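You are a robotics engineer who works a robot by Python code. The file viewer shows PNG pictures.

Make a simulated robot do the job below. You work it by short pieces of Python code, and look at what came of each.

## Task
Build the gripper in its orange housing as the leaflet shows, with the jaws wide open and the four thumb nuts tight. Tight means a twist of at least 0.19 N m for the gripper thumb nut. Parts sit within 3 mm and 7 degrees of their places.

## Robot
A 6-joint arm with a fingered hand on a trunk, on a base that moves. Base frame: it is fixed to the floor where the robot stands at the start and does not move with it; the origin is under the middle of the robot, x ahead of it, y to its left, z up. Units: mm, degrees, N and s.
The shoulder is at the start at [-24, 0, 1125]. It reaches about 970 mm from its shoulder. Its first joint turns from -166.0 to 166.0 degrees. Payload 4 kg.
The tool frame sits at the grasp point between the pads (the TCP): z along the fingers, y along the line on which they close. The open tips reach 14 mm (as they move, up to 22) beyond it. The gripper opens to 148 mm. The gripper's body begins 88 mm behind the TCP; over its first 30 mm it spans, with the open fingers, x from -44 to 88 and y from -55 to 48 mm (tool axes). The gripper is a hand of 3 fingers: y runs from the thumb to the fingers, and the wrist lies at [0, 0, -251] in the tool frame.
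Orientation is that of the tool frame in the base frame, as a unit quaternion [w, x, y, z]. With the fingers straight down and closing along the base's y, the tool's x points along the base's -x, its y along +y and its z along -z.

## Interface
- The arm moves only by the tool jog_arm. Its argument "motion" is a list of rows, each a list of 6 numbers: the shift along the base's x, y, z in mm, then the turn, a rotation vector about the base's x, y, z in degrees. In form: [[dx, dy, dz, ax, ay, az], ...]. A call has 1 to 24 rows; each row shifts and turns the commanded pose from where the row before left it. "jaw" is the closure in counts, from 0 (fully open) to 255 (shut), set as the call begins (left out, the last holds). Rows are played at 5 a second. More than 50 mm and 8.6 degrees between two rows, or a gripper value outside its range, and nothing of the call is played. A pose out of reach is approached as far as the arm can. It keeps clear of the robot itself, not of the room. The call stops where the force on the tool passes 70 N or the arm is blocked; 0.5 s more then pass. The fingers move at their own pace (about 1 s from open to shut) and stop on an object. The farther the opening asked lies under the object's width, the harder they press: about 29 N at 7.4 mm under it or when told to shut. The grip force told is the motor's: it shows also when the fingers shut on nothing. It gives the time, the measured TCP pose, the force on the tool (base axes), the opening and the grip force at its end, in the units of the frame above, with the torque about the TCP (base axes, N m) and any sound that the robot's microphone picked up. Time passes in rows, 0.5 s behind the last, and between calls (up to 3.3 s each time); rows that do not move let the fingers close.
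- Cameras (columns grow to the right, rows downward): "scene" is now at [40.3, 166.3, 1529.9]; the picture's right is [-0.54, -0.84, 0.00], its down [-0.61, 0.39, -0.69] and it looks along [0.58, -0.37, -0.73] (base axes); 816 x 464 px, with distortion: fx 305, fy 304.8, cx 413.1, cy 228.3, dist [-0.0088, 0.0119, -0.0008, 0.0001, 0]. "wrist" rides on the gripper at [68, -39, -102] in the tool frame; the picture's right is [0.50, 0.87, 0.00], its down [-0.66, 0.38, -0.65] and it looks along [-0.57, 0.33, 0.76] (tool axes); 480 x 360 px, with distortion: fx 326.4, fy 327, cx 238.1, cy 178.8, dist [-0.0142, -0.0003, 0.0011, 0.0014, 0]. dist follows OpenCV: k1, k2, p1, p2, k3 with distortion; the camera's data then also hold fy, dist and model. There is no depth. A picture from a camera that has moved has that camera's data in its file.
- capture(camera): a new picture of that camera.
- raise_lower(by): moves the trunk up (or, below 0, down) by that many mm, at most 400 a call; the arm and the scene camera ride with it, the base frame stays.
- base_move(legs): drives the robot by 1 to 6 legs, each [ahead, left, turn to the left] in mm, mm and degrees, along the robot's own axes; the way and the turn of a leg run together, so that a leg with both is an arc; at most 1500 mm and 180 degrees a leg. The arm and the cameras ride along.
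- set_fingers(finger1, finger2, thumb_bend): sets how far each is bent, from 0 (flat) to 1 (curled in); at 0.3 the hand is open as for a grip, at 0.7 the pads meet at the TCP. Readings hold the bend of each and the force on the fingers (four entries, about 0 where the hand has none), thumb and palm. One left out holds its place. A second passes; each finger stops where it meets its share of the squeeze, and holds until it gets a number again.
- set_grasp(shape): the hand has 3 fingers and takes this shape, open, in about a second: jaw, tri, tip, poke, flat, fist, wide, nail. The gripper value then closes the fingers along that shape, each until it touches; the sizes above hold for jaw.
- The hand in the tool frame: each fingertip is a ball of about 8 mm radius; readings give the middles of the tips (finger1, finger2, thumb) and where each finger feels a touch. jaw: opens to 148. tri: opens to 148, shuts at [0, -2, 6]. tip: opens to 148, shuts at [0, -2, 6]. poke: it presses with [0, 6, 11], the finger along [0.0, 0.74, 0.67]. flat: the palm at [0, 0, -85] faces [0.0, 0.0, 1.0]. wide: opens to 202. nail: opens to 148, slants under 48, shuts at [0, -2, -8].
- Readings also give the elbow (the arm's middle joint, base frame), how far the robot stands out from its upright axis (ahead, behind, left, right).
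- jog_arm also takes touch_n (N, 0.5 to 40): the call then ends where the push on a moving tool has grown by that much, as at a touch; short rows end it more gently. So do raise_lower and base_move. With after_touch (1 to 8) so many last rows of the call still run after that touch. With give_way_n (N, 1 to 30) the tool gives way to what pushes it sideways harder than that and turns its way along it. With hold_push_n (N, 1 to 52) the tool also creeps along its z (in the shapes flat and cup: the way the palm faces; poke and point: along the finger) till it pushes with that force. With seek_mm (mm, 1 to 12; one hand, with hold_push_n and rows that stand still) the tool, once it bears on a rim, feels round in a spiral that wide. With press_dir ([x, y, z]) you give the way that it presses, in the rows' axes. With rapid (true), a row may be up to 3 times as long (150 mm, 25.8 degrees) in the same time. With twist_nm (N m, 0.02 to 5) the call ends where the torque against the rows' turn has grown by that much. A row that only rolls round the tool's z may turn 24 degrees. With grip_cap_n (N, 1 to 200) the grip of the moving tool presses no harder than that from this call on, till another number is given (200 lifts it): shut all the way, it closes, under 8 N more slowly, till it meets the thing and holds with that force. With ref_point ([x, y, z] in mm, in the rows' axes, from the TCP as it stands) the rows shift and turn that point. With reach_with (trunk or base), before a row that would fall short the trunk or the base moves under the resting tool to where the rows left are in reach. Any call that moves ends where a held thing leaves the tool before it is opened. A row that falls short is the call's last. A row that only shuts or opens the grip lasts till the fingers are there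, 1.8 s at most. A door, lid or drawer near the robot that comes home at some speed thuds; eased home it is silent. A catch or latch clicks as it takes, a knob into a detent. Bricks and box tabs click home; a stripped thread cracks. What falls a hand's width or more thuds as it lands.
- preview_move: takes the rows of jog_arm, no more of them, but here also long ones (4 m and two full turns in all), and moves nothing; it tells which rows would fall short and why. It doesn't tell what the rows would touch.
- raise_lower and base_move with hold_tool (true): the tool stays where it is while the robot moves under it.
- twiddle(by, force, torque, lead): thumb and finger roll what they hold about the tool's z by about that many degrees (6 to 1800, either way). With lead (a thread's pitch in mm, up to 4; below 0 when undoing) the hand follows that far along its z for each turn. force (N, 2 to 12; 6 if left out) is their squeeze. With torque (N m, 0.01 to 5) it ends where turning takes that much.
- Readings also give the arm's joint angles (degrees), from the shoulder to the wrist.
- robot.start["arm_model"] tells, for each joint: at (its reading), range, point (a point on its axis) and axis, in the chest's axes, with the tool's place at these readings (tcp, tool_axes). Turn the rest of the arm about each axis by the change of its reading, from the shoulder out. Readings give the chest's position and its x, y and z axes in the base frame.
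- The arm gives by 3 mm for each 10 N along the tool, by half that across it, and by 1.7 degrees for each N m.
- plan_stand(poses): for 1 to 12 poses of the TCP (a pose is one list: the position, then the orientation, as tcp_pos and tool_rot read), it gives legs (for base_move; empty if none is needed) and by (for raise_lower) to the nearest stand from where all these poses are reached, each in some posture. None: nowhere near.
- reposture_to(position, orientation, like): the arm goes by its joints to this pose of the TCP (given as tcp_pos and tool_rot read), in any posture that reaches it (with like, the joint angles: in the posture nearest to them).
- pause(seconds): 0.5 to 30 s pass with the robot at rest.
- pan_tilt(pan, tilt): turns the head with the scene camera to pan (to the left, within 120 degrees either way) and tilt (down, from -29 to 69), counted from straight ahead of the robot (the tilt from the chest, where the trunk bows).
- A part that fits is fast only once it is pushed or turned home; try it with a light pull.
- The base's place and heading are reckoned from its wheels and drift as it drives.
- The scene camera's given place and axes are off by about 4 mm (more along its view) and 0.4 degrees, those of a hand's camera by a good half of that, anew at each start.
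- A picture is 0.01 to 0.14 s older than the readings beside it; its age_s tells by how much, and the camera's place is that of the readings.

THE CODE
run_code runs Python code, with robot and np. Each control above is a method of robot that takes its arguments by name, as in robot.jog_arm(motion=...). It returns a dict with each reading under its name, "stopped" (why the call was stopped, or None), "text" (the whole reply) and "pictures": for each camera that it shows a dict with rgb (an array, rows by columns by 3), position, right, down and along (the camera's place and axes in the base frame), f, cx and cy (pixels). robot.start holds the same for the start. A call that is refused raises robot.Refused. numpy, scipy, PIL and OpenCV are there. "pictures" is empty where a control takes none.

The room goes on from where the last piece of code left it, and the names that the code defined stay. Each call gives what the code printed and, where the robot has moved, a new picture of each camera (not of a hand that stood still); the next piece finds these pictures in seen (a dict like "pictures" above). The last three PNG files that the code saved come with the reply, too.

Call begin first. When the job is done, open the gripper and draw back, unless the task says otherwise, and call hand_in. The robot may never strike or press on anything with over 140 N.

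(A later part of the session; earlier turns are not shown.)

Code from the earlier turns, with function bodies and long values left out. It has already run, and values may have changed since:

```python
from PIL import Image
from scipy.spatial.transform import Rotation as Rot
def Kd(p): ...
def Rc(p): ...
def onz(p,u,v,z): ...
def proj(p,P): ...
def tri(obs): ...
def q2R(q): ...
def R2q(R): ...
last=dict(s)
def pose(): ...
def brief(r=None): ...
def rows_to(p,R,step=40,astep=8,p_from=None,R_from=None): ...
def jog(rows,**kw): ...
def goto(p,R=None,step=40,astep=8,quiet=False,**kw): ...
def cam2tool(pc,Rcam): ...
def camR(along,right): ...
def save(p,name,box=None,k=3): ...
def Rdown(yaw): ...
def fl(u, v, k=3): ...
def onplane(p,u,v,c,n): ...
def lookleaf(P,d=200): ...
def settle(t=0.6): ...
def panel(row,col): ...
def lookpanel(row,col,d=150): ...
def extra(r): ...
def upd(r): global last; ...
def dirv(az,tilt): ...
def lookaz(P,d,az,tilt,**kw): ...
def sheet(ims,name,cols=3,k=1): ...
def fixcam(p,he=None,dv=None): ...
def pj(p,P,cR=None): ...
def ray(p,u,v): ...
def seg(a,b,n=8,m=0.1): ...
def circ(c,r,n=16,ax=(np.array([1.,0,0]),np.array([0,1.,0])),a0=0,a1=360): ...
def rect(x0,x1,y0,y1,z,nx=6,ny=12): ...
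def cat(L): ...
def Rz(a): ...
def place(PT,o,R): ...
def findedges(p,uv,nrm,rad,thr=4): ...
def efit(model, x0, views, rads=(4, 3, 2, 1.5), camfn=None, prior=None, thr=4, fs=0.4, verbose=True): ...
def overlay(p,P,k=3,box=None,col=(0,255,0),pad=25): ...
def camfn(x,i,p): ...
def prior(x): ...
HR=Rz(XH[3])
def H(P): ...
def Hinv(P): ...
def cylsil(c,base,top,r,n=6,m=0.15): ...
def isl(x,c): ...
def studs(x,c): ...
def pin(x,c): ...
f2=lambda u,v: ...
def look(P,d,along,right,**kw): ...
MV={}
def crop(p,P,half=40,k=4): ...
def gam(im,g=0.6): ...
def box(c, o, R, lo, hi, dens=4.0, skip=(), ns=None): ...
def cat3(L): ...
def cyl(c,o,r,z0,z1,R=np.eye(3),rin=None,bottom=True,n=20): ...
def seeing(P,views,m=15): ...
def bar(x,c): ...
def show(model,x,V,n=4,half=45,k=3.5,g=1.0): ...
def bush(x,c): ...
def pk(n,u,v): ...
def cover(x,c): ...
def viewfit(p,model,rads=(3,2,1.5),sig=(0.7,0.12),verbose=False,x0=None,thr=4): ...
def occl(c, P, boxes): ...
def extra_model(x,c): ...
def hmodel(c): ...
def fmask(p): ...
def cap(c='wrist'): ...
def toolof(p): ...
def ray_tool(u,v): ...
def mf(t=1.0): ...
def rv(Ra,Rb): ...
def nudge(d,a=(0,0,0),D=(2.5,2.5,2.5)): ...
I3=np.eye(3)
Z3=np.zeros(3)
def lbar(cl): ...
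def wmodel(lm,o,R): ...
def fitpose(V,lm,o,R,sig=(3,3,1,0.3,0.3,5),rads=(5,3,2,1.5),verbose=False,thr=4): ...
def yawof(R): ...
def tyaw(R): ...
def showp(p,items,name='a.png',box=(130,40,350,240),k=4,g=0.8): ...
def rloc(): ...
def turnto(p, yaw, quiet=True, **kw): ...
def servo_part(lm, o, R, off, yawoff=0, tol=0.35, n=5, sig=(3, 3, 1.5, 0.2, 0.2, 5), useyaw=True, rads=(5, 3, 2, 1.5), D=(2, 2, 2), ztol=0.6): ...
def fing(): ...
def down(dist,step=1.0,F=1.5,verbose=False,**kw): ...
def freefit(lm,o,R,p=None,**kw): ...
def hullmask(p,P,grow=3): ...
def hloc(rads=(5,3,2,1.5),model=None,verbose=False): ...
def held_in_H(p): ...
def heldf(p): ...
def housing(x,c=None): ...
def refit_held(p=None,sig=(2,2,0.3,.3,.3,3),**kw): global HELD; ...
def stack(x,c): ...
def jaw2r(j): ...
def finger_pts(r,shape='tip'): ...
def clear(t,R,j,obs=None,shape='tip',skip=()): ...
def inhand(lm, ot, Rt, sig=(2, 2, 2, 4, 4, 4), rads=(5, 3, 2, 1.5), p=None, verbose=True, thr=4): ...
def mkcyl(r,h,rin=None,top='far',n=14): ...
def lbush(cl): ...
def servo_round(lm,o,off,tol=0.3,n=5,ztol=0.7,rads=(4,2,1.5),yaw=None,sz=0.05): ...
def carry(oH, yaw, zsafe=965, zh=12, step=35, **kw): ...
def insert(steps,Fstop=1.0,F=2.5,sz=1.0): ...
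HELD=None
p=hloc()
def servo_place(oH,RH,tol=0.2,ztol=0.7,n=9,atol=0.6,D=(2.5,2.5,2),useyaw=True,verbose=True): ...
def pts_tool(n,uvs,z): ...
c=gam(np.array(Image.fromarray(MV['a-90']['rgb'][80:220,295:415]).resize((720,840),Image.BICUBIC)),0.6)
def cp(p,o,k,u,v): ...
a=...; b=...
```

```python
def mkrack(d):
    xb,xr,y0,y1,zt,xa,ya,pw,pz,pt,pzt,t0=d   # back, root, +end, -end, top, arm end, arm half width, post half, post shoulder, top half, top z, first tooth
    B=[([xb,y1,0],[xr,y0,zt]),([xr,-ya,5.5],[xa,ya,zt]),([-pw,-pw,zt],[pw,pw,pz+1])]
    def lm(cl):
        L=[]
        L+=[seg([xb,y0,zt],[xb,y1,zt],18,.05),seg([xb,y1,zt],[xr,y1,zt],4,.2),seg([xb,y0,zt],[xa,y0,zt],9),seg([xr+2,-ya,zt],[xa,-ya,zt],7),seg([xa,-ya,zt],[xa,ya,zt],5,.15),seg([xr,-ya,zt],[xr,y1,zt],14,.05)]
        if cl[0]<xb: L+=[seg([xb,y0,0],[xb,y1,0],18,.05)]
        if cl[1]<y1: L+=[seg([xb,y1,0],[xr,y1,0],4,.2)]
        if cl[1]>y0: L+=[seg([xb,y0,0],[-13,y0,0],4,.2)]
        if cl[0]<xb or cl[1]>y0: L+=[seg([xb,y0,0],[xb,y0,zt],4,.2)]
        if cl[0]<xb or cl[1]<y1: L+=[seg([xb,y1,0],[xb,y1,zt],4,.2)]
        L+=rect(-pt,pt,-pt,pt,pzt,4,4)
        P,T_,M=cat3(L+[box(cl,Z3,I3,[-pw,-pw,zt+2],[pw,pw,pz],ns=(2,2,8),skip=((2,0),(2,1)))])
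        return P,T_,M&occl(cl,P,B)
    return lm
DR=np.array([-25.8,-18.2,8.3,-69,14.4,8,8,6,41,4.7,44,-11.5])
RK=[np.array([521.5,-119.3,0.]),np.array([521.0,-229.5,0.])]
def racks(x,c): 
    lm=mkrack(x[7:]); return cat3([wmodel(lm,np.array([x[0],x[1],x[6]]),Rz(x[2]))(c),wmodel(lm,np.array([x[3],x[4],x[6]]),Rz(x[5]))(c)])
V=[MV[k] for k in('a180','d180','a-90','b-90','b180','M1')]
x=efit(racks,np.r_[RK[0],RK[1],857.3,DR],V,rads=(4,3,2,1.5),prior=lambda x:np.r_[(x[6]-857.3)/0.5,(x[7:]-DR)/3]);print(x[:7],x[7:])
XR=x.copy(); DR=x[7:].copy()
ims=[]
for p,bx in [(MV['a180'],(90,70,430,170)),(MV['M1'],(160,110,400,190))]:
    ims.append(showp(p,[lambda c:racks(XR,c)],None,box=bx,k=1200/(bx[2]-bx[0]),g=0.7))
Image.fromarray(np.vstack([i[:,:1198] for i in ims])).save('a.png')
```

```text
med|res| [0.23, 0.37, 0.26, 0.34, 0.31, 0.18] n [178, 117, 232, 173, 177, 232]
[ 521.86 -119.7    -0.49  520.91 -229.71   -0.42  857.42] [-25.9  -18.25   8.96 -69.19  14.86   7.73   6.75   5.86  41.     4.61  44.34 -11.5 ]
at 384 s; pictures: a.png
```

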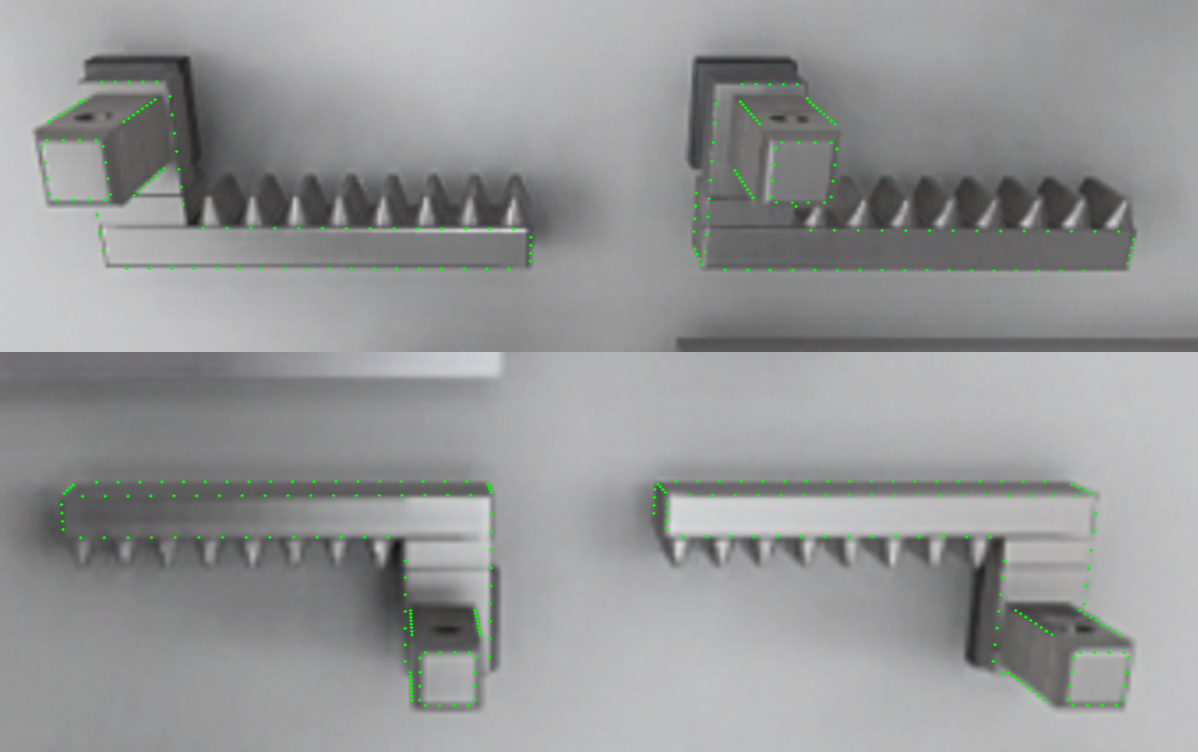

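```python
goto([600,60,990],Rdown(-30),quiet=True)
ims=[]
for sh in ['jaw','tri','tip']:
    upd(robot.set_grasp(shape=sh)); r=jog([[0]*6]*10,jaw=228,grip_cap_n=20); settle(); print(sh,r['opening'],r['fingertips'],r['bend']); ims.append(cap()['rgb'])
sheet(ims,'a.png')
```

```text
jaw 15.2 [[13.4, 5.9, 6.0], [-13.1, 8.5, 5.7], [0.6, -16.4, 6.1]] [0.66, 0.66, 0.66]
tri 16.0 [[13.2, 7.4, 6.4], [-14.1, 7.6, 5.8], [-0.8, -15.6, 5.5]] [0.66, 0.66, 0.66]
tip 15.8 [[14.0, 8.1, 4.5], [-13.0, 7.8, 5.6], [0.1, -16.1, 6.3]] [0.66, 0.66, 0.66]
at 403 s; pictures: scene, wrist, a.png
```

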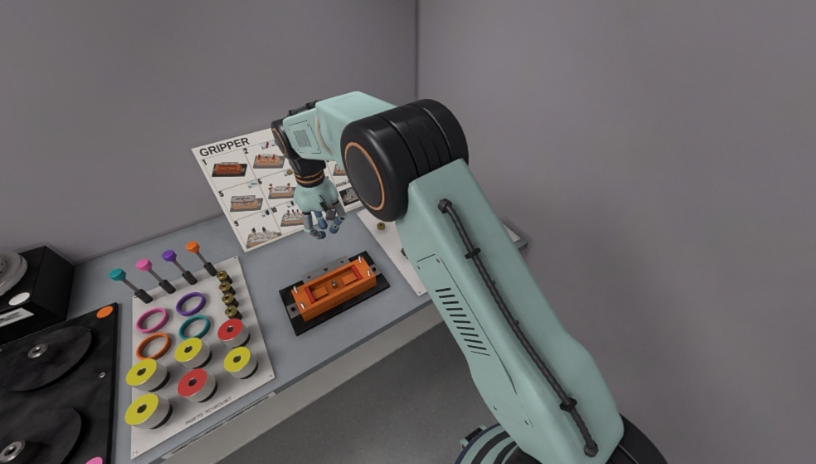

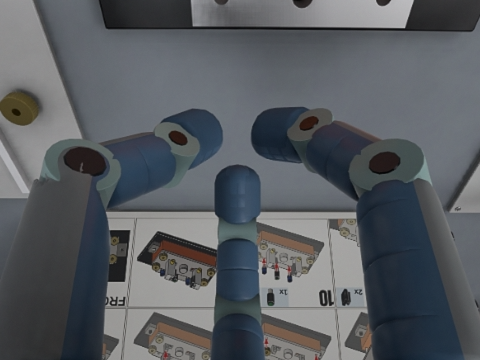

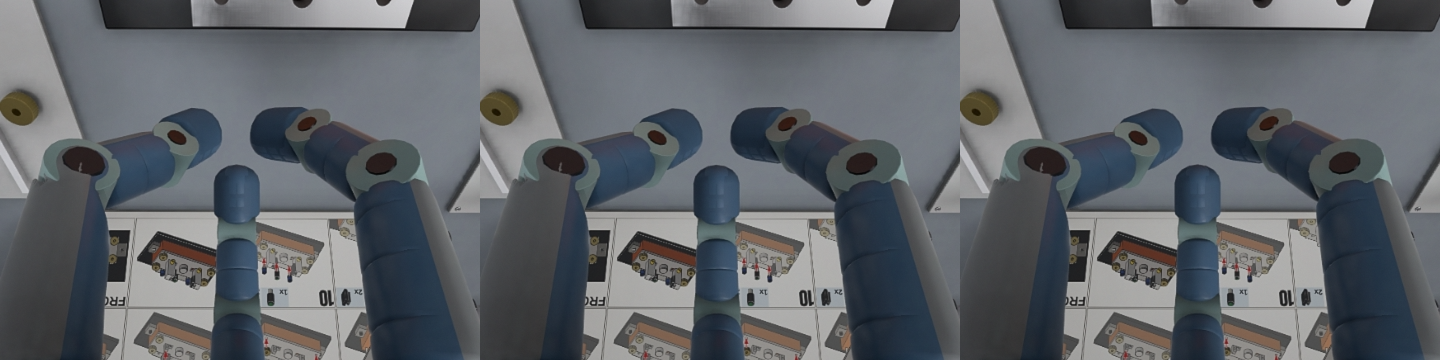

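```python
oR1=np.array([XR[0],XR[1],XR[6]]);oR2=np.array([XR[3],XR[4],XR[6]])
print(onplane(*cp(MV['a-90'],(295,80),6,445,315),oR1+[-5.9,0,0],np.array([1.,0,0]))-oR1, onplane(*cp(MV['a180'],(90,70),6,160,198),oR1+[5.9,0,0],np.array([1.,0,0]))-oR1)
def mkrack(d):
    xb,xr,y0,y1,zt,xa,ya,pw,pz,pt,pzt,t0=d
    B=[([xb,y1,0],[xr,y0,zt]),([xr,-ya,5.5],[xa,y0,zt]),([-pw,-pw,zt],[pw,pw,pz+1])]
    def lm(cl):
        L=[]
        L+=[seg([xb,y0,zt],[xb,y1,zt],24,.05),seg([xb,y1,zt],[xr,y1,zt],4,.2),seg([xb,y0,zt],[xa,y0,zt],9),seg([xr+2,-ya,zt],[xa,-ya,zt],7),seg([xa,-ya,zt],[xa,y0,zt],5,.15),seg([xr,-ya,zt],[xr,y1,zt],14,.05)]
        def opt(s_,c): return (*s_,np.full(len(s_[0]),bool(c)))
        L+=[opt(seg([xb,y0,0],[xb,y1,0],24,.05),cl[0]<xb),opt(seg([xb,y1,0],[xr,y1,0],4,.2),cl[1]<y1),opt(seg([xb,y0,0],[-13,y0,0],4,.2),cl[1]>y0),
            opt(seg([xb,y0,0],[xb,y0,zt],6,.15),cl[0]<xb or cl[1]>y0),opt(seg([xb,y1,0],[xb,y1,zt],6,.15),cl[0]<xb or cl[1]<y1)]
        L+=rect(-pt,pt,-pt,pt,pzt,5,5)
        P,T_,M=cat3(L+[box(cl,Z3,I3,[-pw,-pw,zt+2],[pw,pw,pz],ns=(2,2,8),skip=((2,0),(2,1)))])
        return P,T_,M&occl(cl,P,B)
    return lm
lrack=mkrack(DR)
jog([[0]*6]*2,jaw=205)
turnto(oR1+[0,0,110],15)
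goto(oR1+[0,0,66],Rdown(15),quiet=True); settle()
p,oR1,RR1=freefit(lrack,oR1,Rz(-0.4),sig=(3,3,.7,.2,.2,3)); VR=[p]
showp(p,[wmodel(lrack,oR1,RR1)],box=(100,0,340,200),k=4.5)
```

```text
[-5.9  -0.16 33.43] [ 5.9  -0.21 34.01]
 free [ 521.82 -119.65  857.67] 0.4 in tool [-1.01  0.07 65.02] tcp [ 522.  -120.6  923.1] [ 520.92 -119.85  922.68]
at 407 s; pictures: scene, wrist, a.png
```

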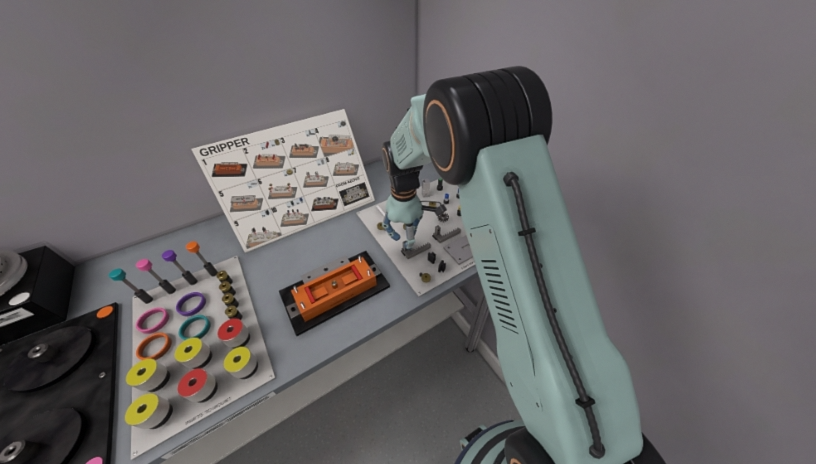

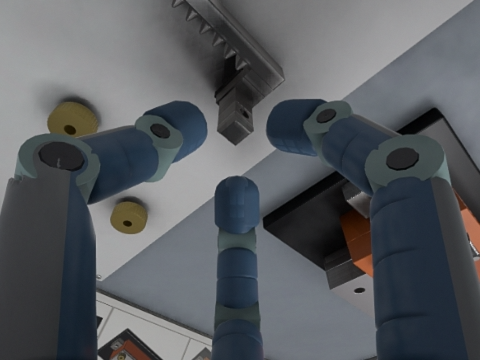

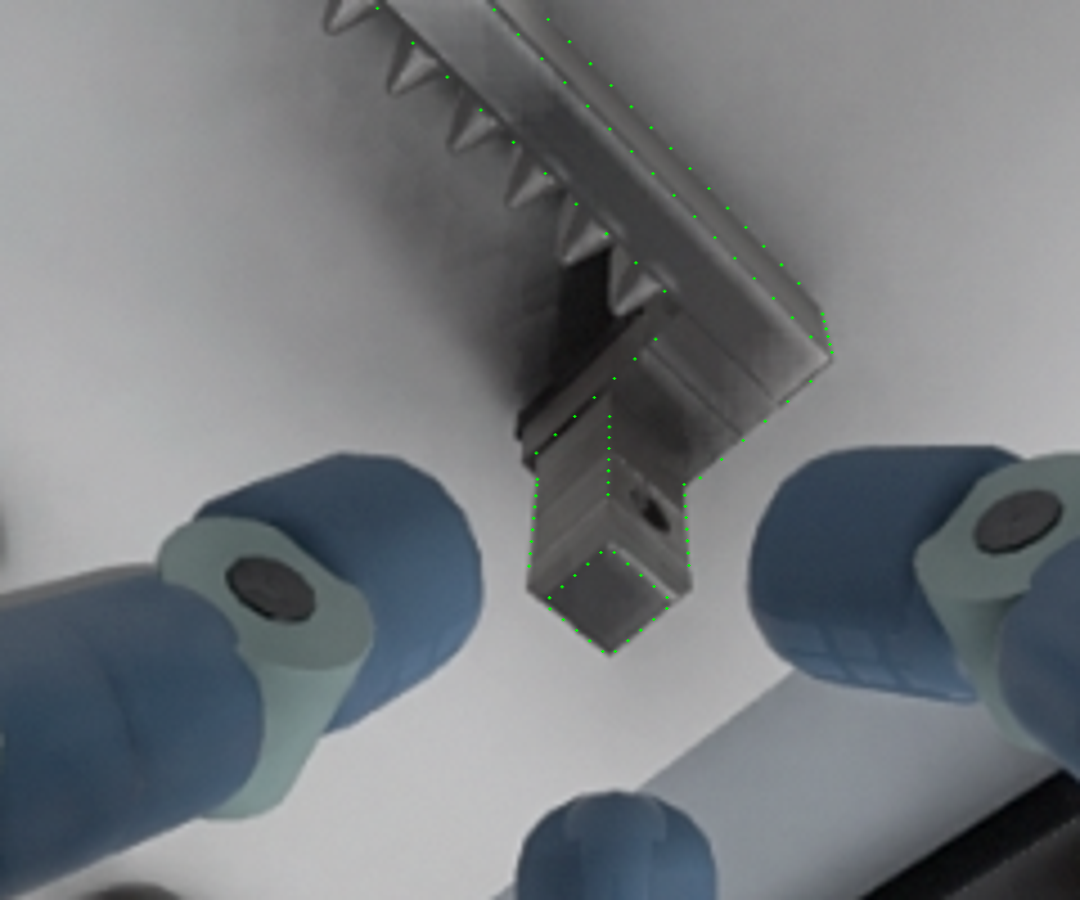

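```python
goto(oR1+[0,0,66],Rdown(-15),quiet=True); settle()
offR=np.array([-1.0,-0.6,32.5])
p,oR1,RR1=servo_part(lrack,oR1,RR1,offR+[0,0,20],yawoff=-15,sig=(3,3,.7,.2,.2,3),tol=0.6); VR.append(p)
r=down(20,2.5,2.5); settle(); brief()
p,oR1,RR1=freefit(lrack,oR1,RR1,sig=(3,3,.7,.2,.2,3)); VR.append(p)
HELD=(lrack,(oR1-p['t'])@p['R'],p['R'].T@RR1)
_=inhand(*HELD,p=p)
showp(p,[heldf(p)],box=(60,0,340,200),k=4)
```

```text
servo [ 522.59 -119.65  857.17] 0.1 d [ -0.63   1.37 -12.37] a [0. 0. 0.]
 servo [ 522.72 -120.05  857.  ] -0.1 d [-0.04 -0.81 -0.93] a [0. 0. 0.]
 servo [ 522.16 -119.55  857.63] -0.1 d [-0.31  0.48 -0.05] a [0. 0. 0.]
t 414.4 p [ 522.6 -119.2  889.5] z [-0.0, -0.002, -1.0] y [0.256, 0.967, -0.002] F [0.3, 0.3, -0.1] T [-0.01, -0.02, -0.01] op 28.3 gf 0.1 stop None
 free [ 521.73 -119.01  856.23] -0.1 in tool [-0.76 -0.34 32.69] tcp [ 522.6 -119.2  889.5] [ 521.19 -118.39  888.93]
  med|res| [0.16] n [121]
 in hand [-0.81 -0.35 32.79] rot vs before [ 0.09 -0.01  0.04] part z in tool [0.006, 0.0, -1.0]
at 414 s; pictures: scene, wrist, a.png
```

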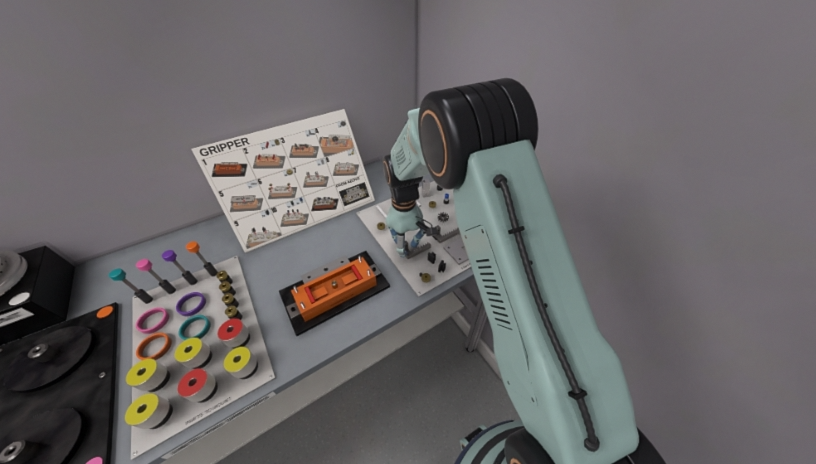

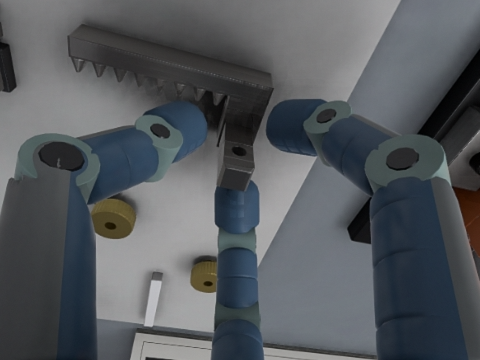

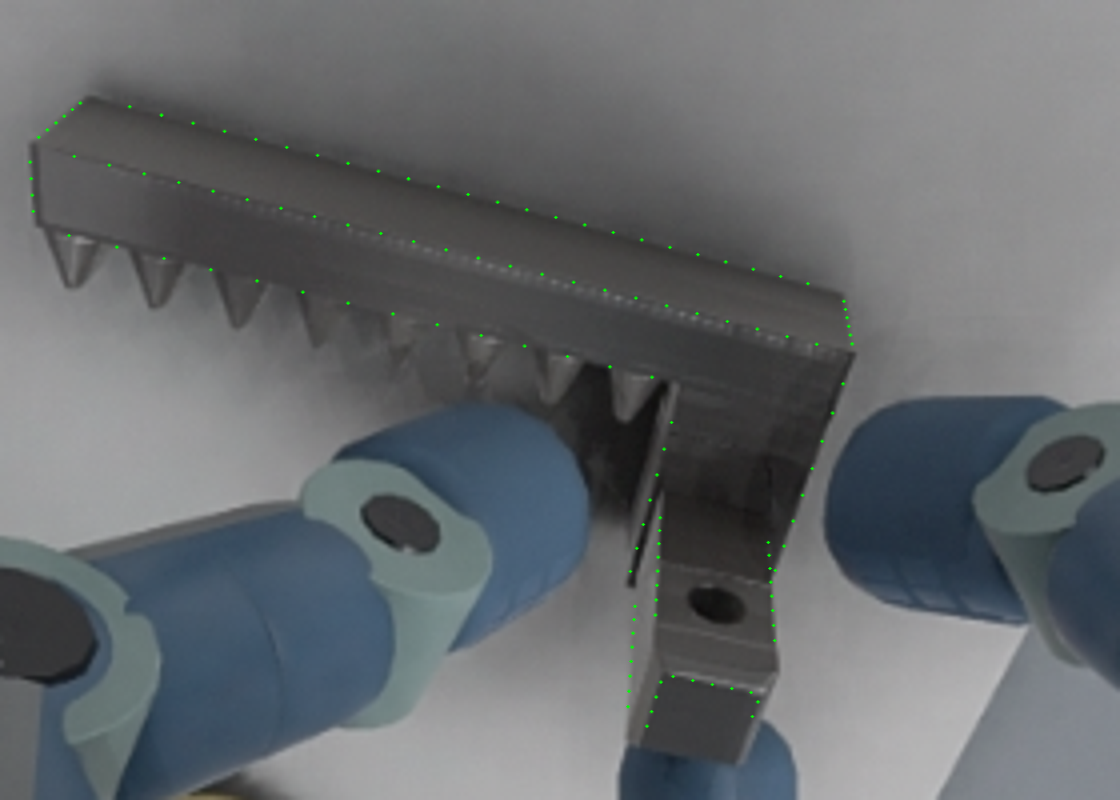

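```python
F0=mf()
r=jog([[0]*6]*6,jaw=255,grip_cap_n=12); settle(1); fing()
p=refit_held(sig=(2,2,2,3,3,4))
r=jog([[0,0,2,0,0,0]]*5); print(mf(2)-F0); fing()
p=refit_held(sig=(2,2,2,4,4,4),rads=(8,5,3,2,1.5))
settle(3); p=refit_held(sig=(2,2,2,4,4,4))
showp(p,[heldf(p)],box=(60,0,340,200),k=3)
```

```text
op 10.9 gf 8.4 ff [8.4, 6.4, 0.0, 0.0, 7.3, 0.0] tips [[10.8, 6.4, 5.8], [-10.7, 6.0, 5.3], [0.3, -12.3, 6.7]] touch [[5.6, 3.9, 5.4], [-6.0, 4.8, 4.7], [0.8, -6.7, 6.4]]
  med|res| [0.18] n [96]
 in hand [-1.69  0.01 32.45] rot vs before [ 0.   -0.7   0.74] part z in tool [0.018, -0.001, -1.0]
[ 0.14 -0.24 -1.58]
   op 11.0 gf 11.6 ff [12.1, 10.4, 0.1, 0.1, 9.5, 0.0] tips [[10.9, 5.9, 5.7], [-11.1, 6.2, 4.4], [-0.3, -11.9, 5.0]] touch [[7.7, 4.1, 6.5], [-5.8, 5.1, 5.2], [1.1, -6.5, 5.3]]
  med|res| [0.17] n [89]
 in hand [-2.95  2.04 32.62] rot vs before [-3.24 -1.93 -0.49] part z in tool [0.051, -0.058, -0.997]
  med|res| [0.16] n [91]
 in hand [-2.61  2.67 33.09] rot vs before [-0.65  1.05 -0.09] part z in tool [0.033, -0.069, -0.997]
at 425 s; pictures: scene, wrist, a.png
```

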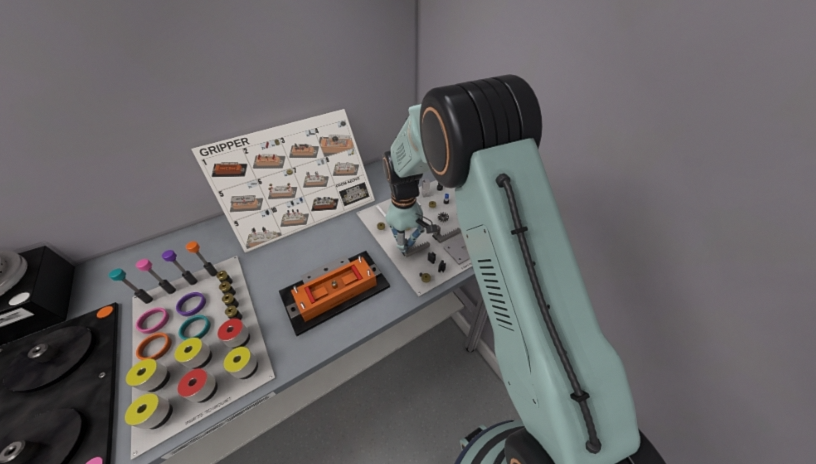

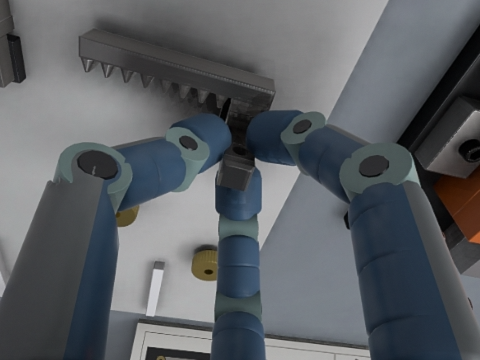

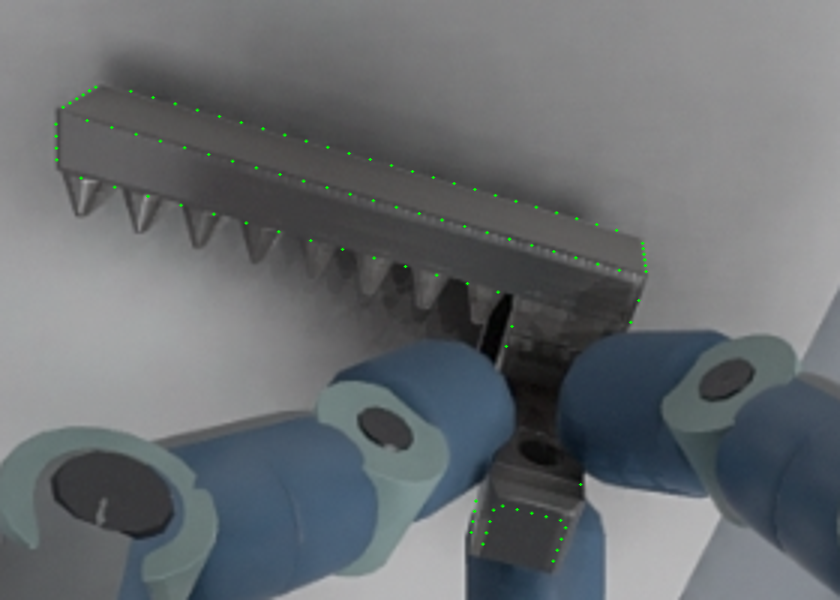

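```python
def unmask(p,P,grow=5):
    p['mask']=p['mask']&~hullmask(p,P,grow)
FRONT=np.array([[a*5.9,b*5.9,z] for a in(-1,1) for b in(-1,1) for z in(38,44)])
def refit_held(p=None,sig=(2,2,0.3,.3,.3,3),**kw):
    global HELD
    p=p or rloc(); m0=p['mask'].copy()
    if FRONT is not None: unmask(p,(FRONT@HELD[2].T+HELD[1])@p['R'].T+p['t'])
    p,ot,Rt,f=inhand(HELD[0],HELD[1],HELD[2],sig=sig,p=p,**kw); HELD=(HELD[0],ot,Rt); p['mask']=m0; return p
for i in range(4):
    p=refit_held(sig=(2,2,2,4,4,4),rads=(3,2,1.5)); settle(4)
fing()
```

```text
med|res| [0.24] n [105]
 in hand [-2.98  2.61 33.94] rot vs before [ 0.91 -0.38  0.33] part z in tool [0.04, -0.053, -0.998]
  med|res| [0.25] n [107]
 in hand [-2.86  2.56 33.69] rot vs before [ 0.01 -0.04 -0.17] part z in tool [0.04, -0.053, -0.998]
  med|res| [0.23] n [105]
 in hand [-3.19  2.72 33.83] rot vs before [-0.2  -0.48 -0.12] part z in tool [0.049, -0.056, -0.997]
  med|res| [0.19] n [104]
 in hand [-3.04  2.4  33.96] rot vs before [0.65 0.66 0.31] part z in tool [0.037, -0.045, -0.998]
   op 10.0 gf 12.2 ff [13.3, 10.0, 0.0, 0.0, 9.5, 0.0] tips [[11.5, 6.8, 6.7], [-10.5, 7.0, 4.3], [0.0, -11.9, 6.0]] touch [[6.8, 3.2, 6.3], [-6.6, 5.7, 6.1], [1.5, -7.3, 4.7]]
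at 441 s; pictures: scene, wrist
```

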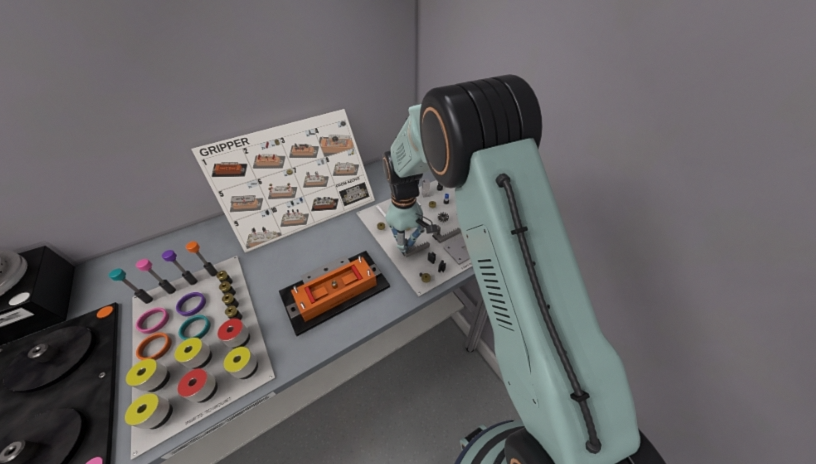

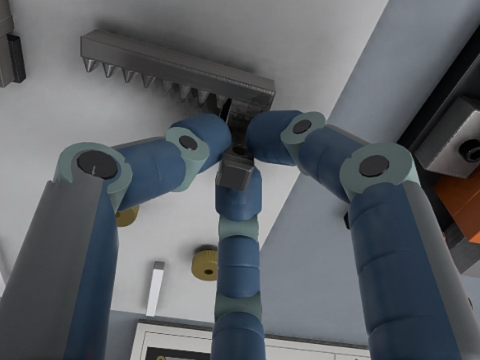

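```python
def avg_held(n=4,sig=(2,2,2,4,4,4),rads=(3,2,1.5)):
    global HELD
    L=[]
    for i in range(n):
        p=refit_held(sig=sig,rads=rads,verbose=False); L.append(HELD)
    ot=np.mean([l[1] for l in L],0); Rt=Rot.from_matrix([l[2] for l in L]).mean().as_matrix(); HELD=(HELD[0],ot,Rt)
    print(' held',ot,'z',Rt[:,2].round(3).tolist(),'x',Rt[:,0].round(3).tolist(),'sd',np.std([l[1] for l in L],0),np.std([rv(l[2],Rt) for l in L],0)); return p
p0,_=pose(); goto([p0[0],p0[1],985],None,quiet=True,step=12)
avg_held()
RH=I3; Rg=HR@RH@HELD[2].T; t=H([0.1,46.4,40])-Rg@HELD[1]
goto([t[0],t[1],985],Rg,quiet=True,step=20,astep=3); goto(t-[0,0,28],Rg,quiet=True,step=10); settle()
avg_held(); fing()
p=servo_place([0.1,46.4,3],RH,tol=0.25,atol=0.45)
avg_held(); p=hloc(); o,R=held_in_H(p); print(o,rv(R,RH))
showp(p,[heldf(p),hmodel],box=(40,0,340,200),k=4)
```

```text
held [-2.68  3.08 31.13] z [0.084, -0.105, -0.991] x [-0.962, 0.252, -0.109] sd [0.01 0.   0.03] [0.04 0.   0.01]
 held [-3.07  3.44 33.95] z [0.042, -0.085, -0.996] x [-0.965, 0.255, -0.062] sd [0.02 0.02 0.09] [0.1  0.06 0.05]
   op 10.9 gf 12.0 ff [12.7, 9.5, 0.0, 0.1, 8.1, 0.0] tips [[11.5, 6.8, 6.7], [-10.5, 7.0, 4.3], [0.0, -12.1, 4.7]] touch [[5.2, 3.9, 5.5], [-6.7, 7.2, 5.8], [0.2, -7.7, 4.8]]
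 place err [-0.27  0.04  0.24] ang [ 0.18 -0.42 -0.01] [1.5, 0.28]
 held [-3.36  3.8  34.61] z [0.04, -0.09, -0.995] x [-0.967, 0.248, -0.062] sd [0.05 0.02 0.1 ] [0.06 0.02 0.03]
[ 0.68 46.55  2.06] [ 0.17  0.37 -0.42]
at 450 s; pictures: scene, wrist, a.png
```

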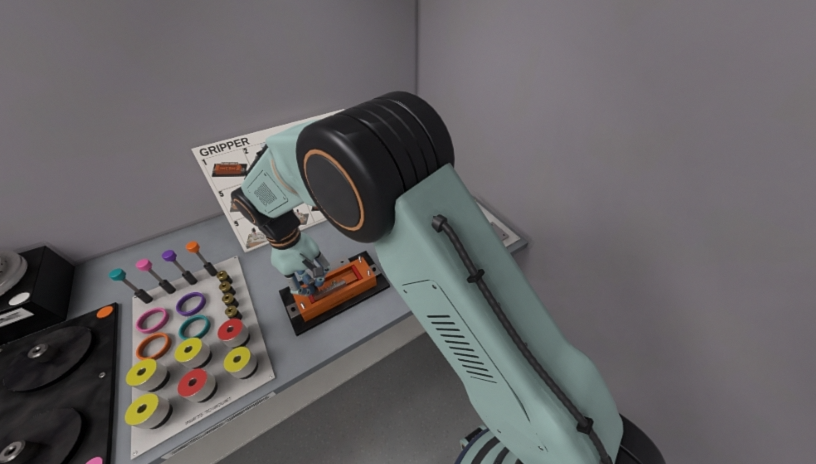

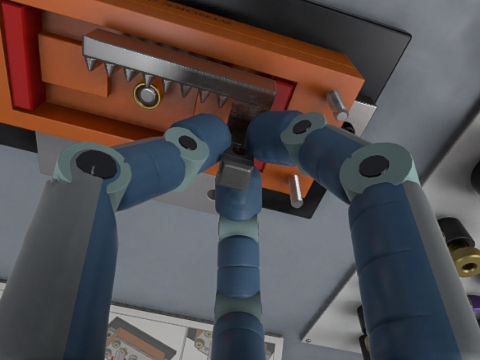

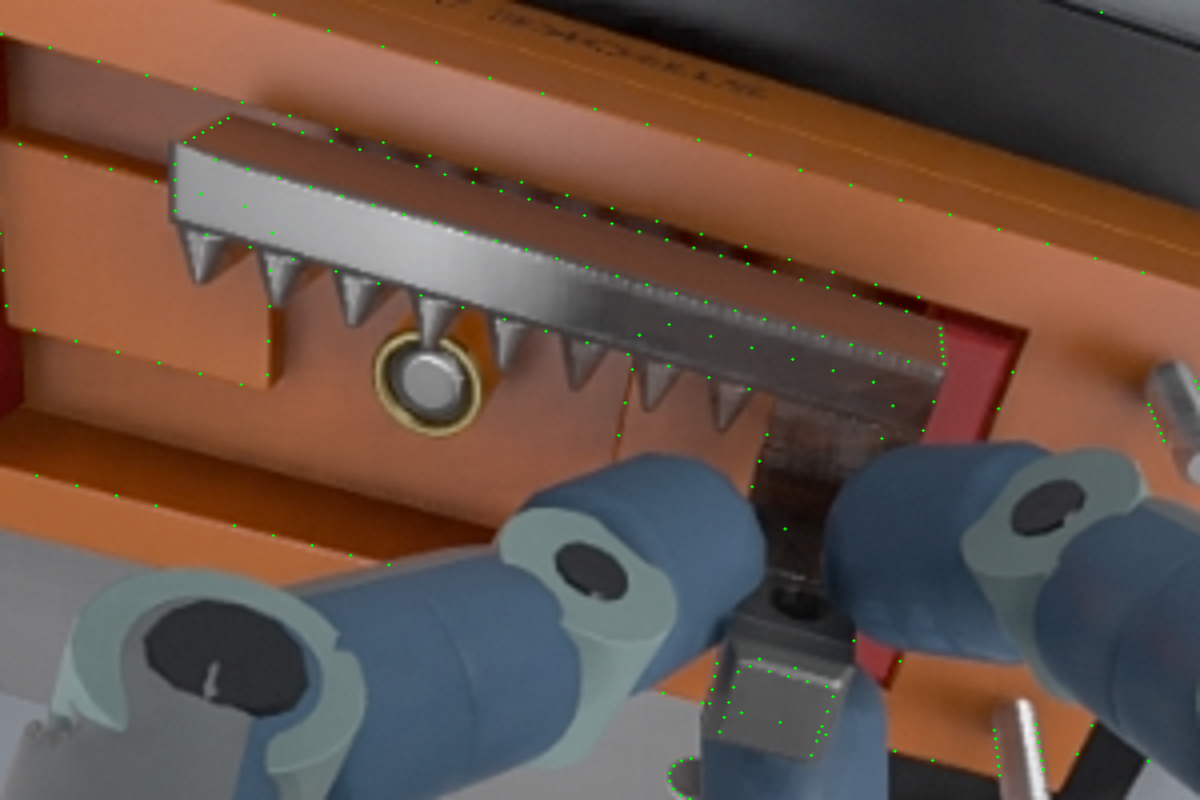

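```python
HELD=(lrack,np.array([HELD[1][0]+0.5,HELD[1][1]-0.3,33.2]),HELD[2])
avg_held(n=2,sig=(2,2,0.05,4,4,4))
p=servo_place([0.15,46.4,3],RH,tol=0.25,atol=0.45)
F0=mf(2)
def insert(steps,Fstop=1.0,F=2.5,sz=1.0,refit=None,F0=Z3,RH=I3):
    for n in steps:
        r=jog([[0,0,-sz,0,0,0]]*n,touch_n=F); Fm=mf()-F0; p=hloc()
        if refit: refit_held(p,sig=refit,rads=(3,2,1.5),verbose=False)
        o,R=held_in_H(p); print('  part',o,rv(R,RH),'F',Fm,'T',last['ft_torque'])
        if Fm[2]>Fstop or r['stopped']: break
    return p
p=insert([3,2,2,2,2,2,2,2,2],Fstop=0.7,F0=F0)
showp(p,[heldf(p)],box=(40,0,340,200),k=3)
```

```text
held [-2.77  4.02 33.23] z [0.045, -0.108, -0.993] x [-0.964, 0.255, -0.071] sd [0.   0.   0.01] [0.01 0.   0.01]
 place err [ 0.19 -0.17 -0.15] ang [-0.04  0.06 -0.06] [0.65, 0.63, 0.26]
  part [ 0.18 46.58  0.4 ] [ 0.02 -0.08  0.04] F [-0.18  0.21 -0.01] T [0.03, -0.01, 0.02]
  part [ 0.41 46.65 -2.2 ] [ 0.   -0.08  0.04] F [-0.19 -0.18  0.  ] T [0.02, 0.0, 0.02]
  part [ 0.5  46.66 -3.73] [-0.01 -0.03  0.02] F [-0.14  0.02  0.09] T [0.01, -0.05, -0.01]
  part [ 0.63 46.67 -5.86] [-0.05 -0.01 -0.  ] F [-0.15  0.11  0.24] T [0.03, -0.02, 0.02]
  part [ 0.67 46.63 -8.33] [ 0.01 -0.04  0.03] F [-0.07 -0.03 -0.05] T [0.02, 0.0, 0.01]
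  part [-0.22 46.03 -9.92] [-0.03 -0.01  0.02] F [-0.44 -0.03 -0.12] T [0.06, 0.03, 0.02]
  part [  0.    46.07 -12.14] [-0.03 -0.04  0.03] F [-0.01 -0.19  0.27] T [0.05, -0.02, -0.01]
  part [  0.24  46.07 -14.22] [ 0.03 -0.05  0.04] F [-0.2  -0.07  0.22] T [0.01, -0.03, 0.0]
  part [ -0.01  46.45 -15.85] [-0.    0.01  0.02] F [0.5  0.18 0.82] T [0.02, -0.01, 0.0]
at 473 s; pictures: scene, wrist, a.png
```

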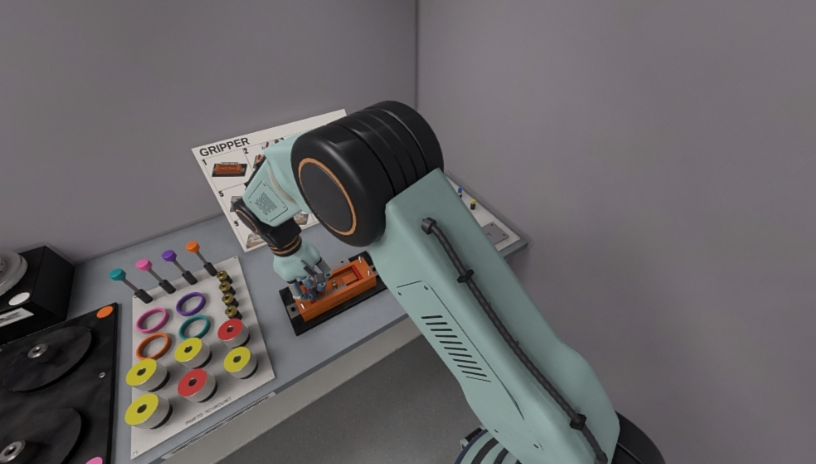

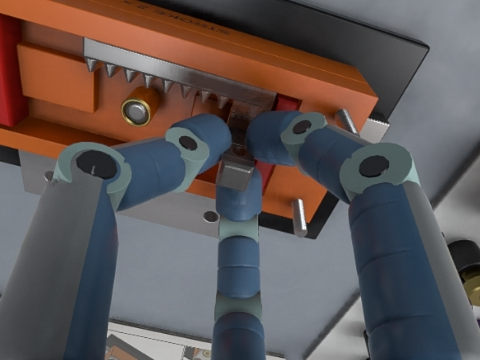

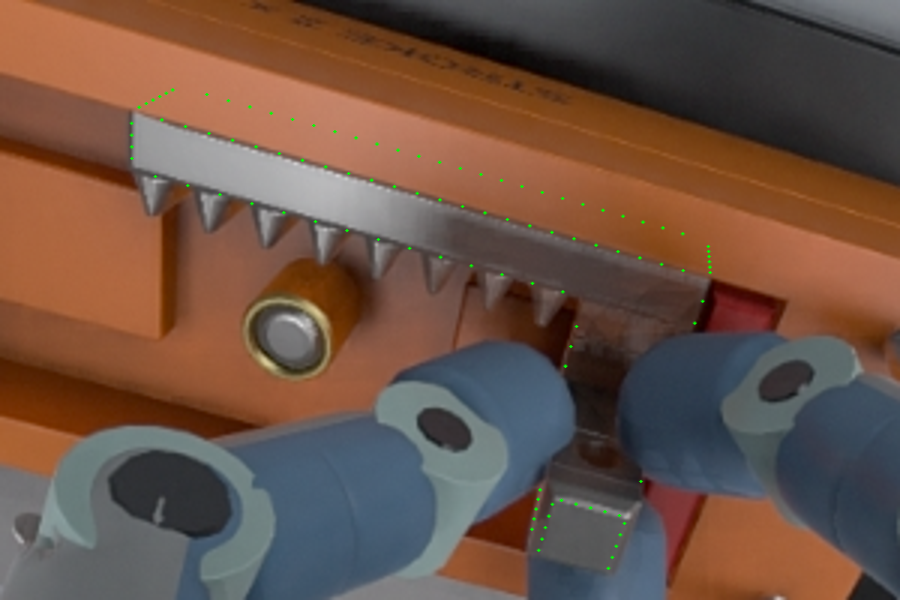

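```python
p=insert([1],F0=F0)
r=jog([[0]*6]*6,jaw=210); settle(); HELD=None
jog([[0,0,8,0,0,0]]*4); jog([[0,0,0,0,0,0]]*2,jaw=120); settle()
def inpocket(lm,oH,RH,boxes=None):
    # a part's model with the edges hidden by the pocket's walls left out
    def f(cl):
        P,T_,M=lm(cl); Q=P@RH.T+oH; c=RH@cl+oH
        s_=np.where(Q[:,2]<0,(0-Q[:,2])/(c[2]-Q[:,2]),0); X=Q+(c-Q)*s_[:,None]
        return P,T_,M&((Q[:,2]>0.5)|((abs(X[:,0])<25)&(abs(X[:,1])<65)))
    return f
def rackpose(p,sgn):
    R0=I3 if sgn>0 else Rz(180); o0=np.array([0,47*sgn,-15.])
    o,R=fitpose(p,inpocket(lrack,o0,R0),H(o0),HR@R0,sig=(1,2,.3,.5,.5,1),rads=(4,2,1.5),verbose=True); print(' rack',sgn,Hinv(o),rv(R,HR@R0)); return wmodel(inpocket(lrack,o0,R0),o,R)
p=hloc(); f=rackpose(p,1)
showp(p,[f],box=(60,0,340,200),k=3)
```

```text
part [  0.08  46.45 -16.04] [-0.03  0.01  0.01] F [ 0.32 -0.14  1.02] T [0.01, -0.03, -0.02]
  med|res| [0.2] n [76]
 rack 1 [ -0.64  46.15 -15.18] [ 0.05 -0.05 -0.07]
at 480 s; pictures: scene, wrist, a.png
```

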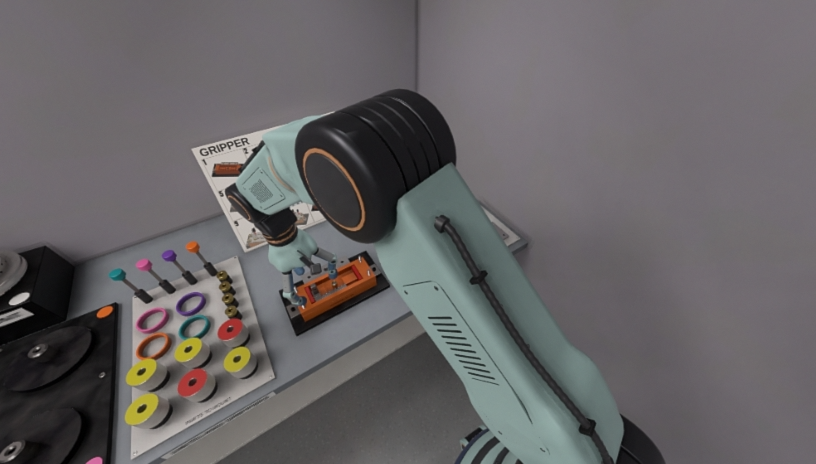

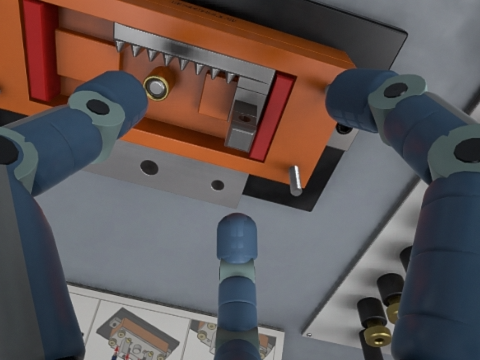

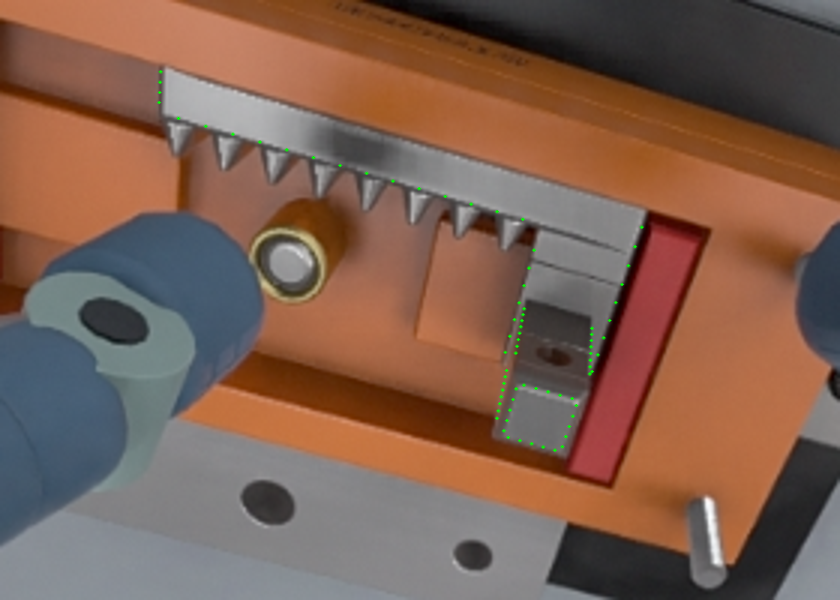

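```python
p0,_=pose(); goto([p0[0],p0[1],985],None,quiet=True,jaw=205)
turnto(oR2+[0,0,125],-15)
goto(oR2+[0,0,60],Rdown(-15),quiet=True); settle()
p,oR2,RR2=servo_part(lrack,oR2,Rz(-0.2),offR+[0,0,20],yawoff=-15,sig=(3,3,.7,.2,.2,3),tol=0.6)
r=down(20,2.5,2.5); settle(); brief()
p,oR2,RR2=freefit(lrack,oR2,RR2,sig=(3,3,.7,.2,.2,3))
HELD=(lrack,(oR2-p['t'])@p['R'],p['R'].T@RR2)
r=jog([[0]*6]*6,jaw=255,grip_cap_n=14); settle(3); fing()
p=refit_held(sig=(2,2,2,3,3,4))
r=jog([[0,0,2,0,0,0]]*6); settle(1); fing()
p=refit_held(sig=(2,2,.3,4,4,4),rads=(8,5,3,2,1.5))
showp(p,[heldf(p)],box=(60,0,340,200),k=3)
```

```text
servo [ 521.93 -229.28  857.4 ] -0.1 d [ 0.06  0.71 -5.49] a [0.   0.36 0.  ]
 servo [ 521.77 -229.03  858.33] -0.2 d [ 0.55 -0.09 -0.34] a [0.5 0.  0. ]
t 488.6 p [ 520.9 -228.7  892.7] z [0.003, -0.008, -1.0] y [0.264, 0.965, -0.007] F [1.0, 0.3, 0.6] T [-0.03, 0.0, -0.01] op 29.1 gf 0.1 stop None
 free [ 521.12 -228.89  858.02] -0.1 in tool [-1.36 -0.2  33.56] tcp [ 520.9 -228.7  892.7] [ 519.78 -228.05  891.57]
   op 12.0 gf 13.9 ff [13.4, 11.8, 0.0, 0.0, 10.9, 0.1] tips [[11.7, 6.1, 5.2], [-11.7, 5.2, 4.9], [0.2, -12.2, 4.8]] touch [[6.0, 3.6, 4.4], [-5.6, 4.4, 4.3], [0.8, -7.0, 4.9]]
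  med|res| [0.21] n [105]
 in hand [-1.69 -0.01 32.69] rot vs before [-0.17 -1.36  0.48] part z in tool [0.023, -0.013, -1.0]
   op 12.2 gf 13.8 ff [14.2, 12.3, 0.1, 0.0, 11.2, 0.0] tips [[11.7, 6.1, 5.2], [-10.1, 5.2, 5.5], [0.3, -13.2, 5.3]] touch [[6.3, 3.0, 6.1], [-5.9, 4.1, 4.6], [0.7, -8.4, 5.7]]
  med|res| [0.21] n [108]
 in hand [-1.47  0.98 32.41] rot vs before [-2.38 -0.55 -1.28] part z in tool [0.032, -0.055, -0.998]
at 496 s; pictures: scene, wrist, a.png
```

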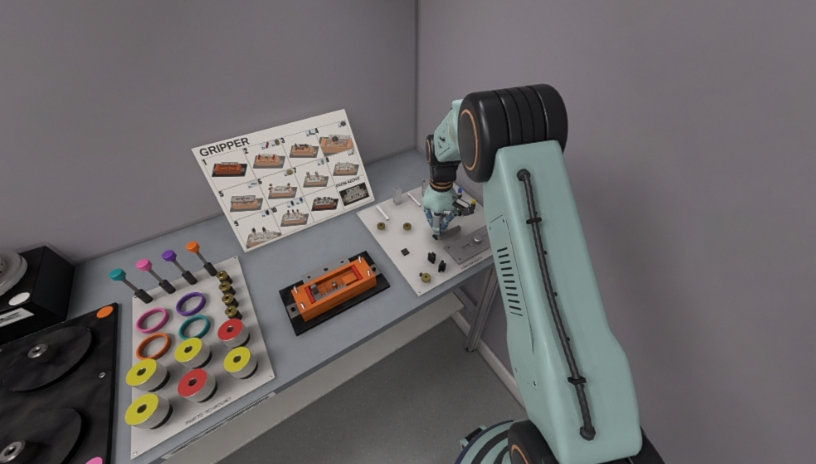

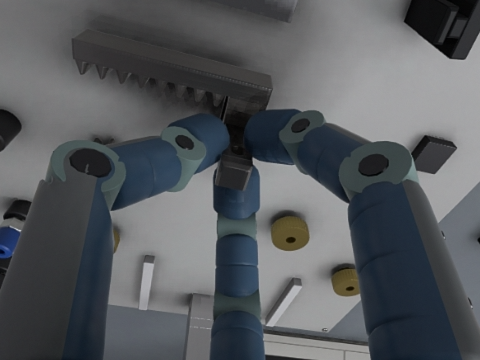

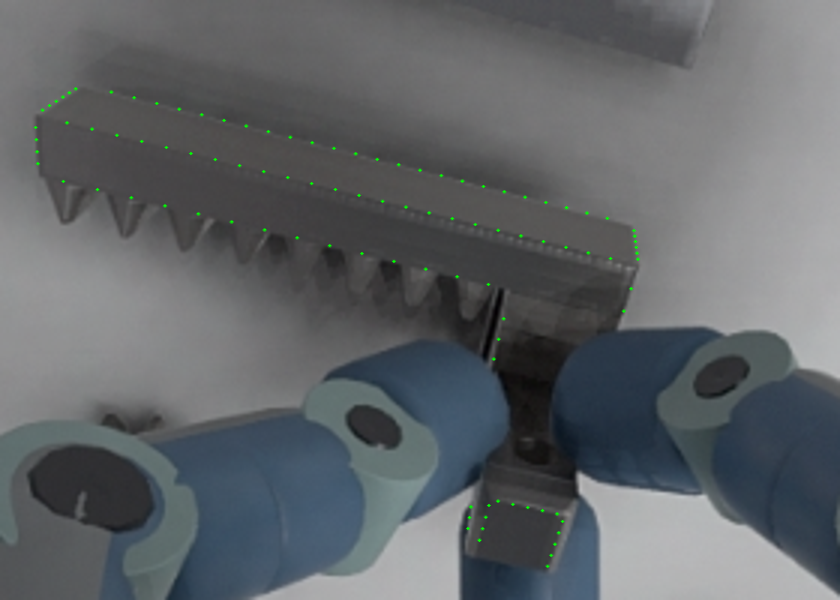

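```python
p0,_=pose(); goto([p0[0],p0[1],995],None,quiet=True,step=12)
goto([520,-90,995],Rdown(-105),quiet=True,step=15,astep=4)
RH=Rz(180); Rg=HR@RH@HELD[2].T; t=H([0,-46.6,12])-Rg@HELD[1]
goto([t[0],t[1],995],Rg,quiet=True,step=15,astep=4); goto(t,Rg,quiet=True,step=10); settle()
HELD=(lrack,np.array([HELD[1][0],HELD[1][1],32.8]),HELD[2])
avg_held(n=2,sig=(2,2,.05,4,4,4),rads=(6,4,2,1.5)); fing()
p=servo_place([-0.2,-46.6,4],RH,tol=0.3,atol=0.45)
avg_held(n=2,sig=(2,2,.05,4,4,4)); 
p=servo_place([-0.2,-46.6,4],RH,tol=0.25,atol=0.45)
showp(p,[heldf(p)],box=(40,0,340,200),k=3.5)
```

```text
held [-1.29  1.32 32.84] z [0.01, -0.047, -0.999] x [-0.966, 0.258, -0.022] sd [0.01 0.01 0.01] [0.01 0.01 0.  ]
   op 12.5 gf 14.1 ff [14.2, 11.4, 0.0, 0.0, 10.4, 0.0] tips [[11.7, 6.1, 5.2], [-11.3, 6.1, 6.1], [0.1, -12.2, 4.6]] touch [[6.0, 3.7, 5.1], [-6.0, 4.3, 6.2], [1.5, -7.6, 4.4]]
 place err [0.23 0.11 0.01] ang [ 0.09  0.05 -0.2 ] [0.78, 0.5, 0.71, 0.25]
 held [-1.23  1.84 32.91] z [0.014, -0.066, -0.998] x [-0.964, 0.263, -0.031] sd [0.   0.   0.02] [0.01 0.01 0.  ]
 place err [0.29 0.06 0.13] ang [0.11 0.1  0.01] [0.7, 0.68, 0.62, 0.36, 0.48, 0.73, 0.29]
at 526 s; pictures: scene, wrist, a.png
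```

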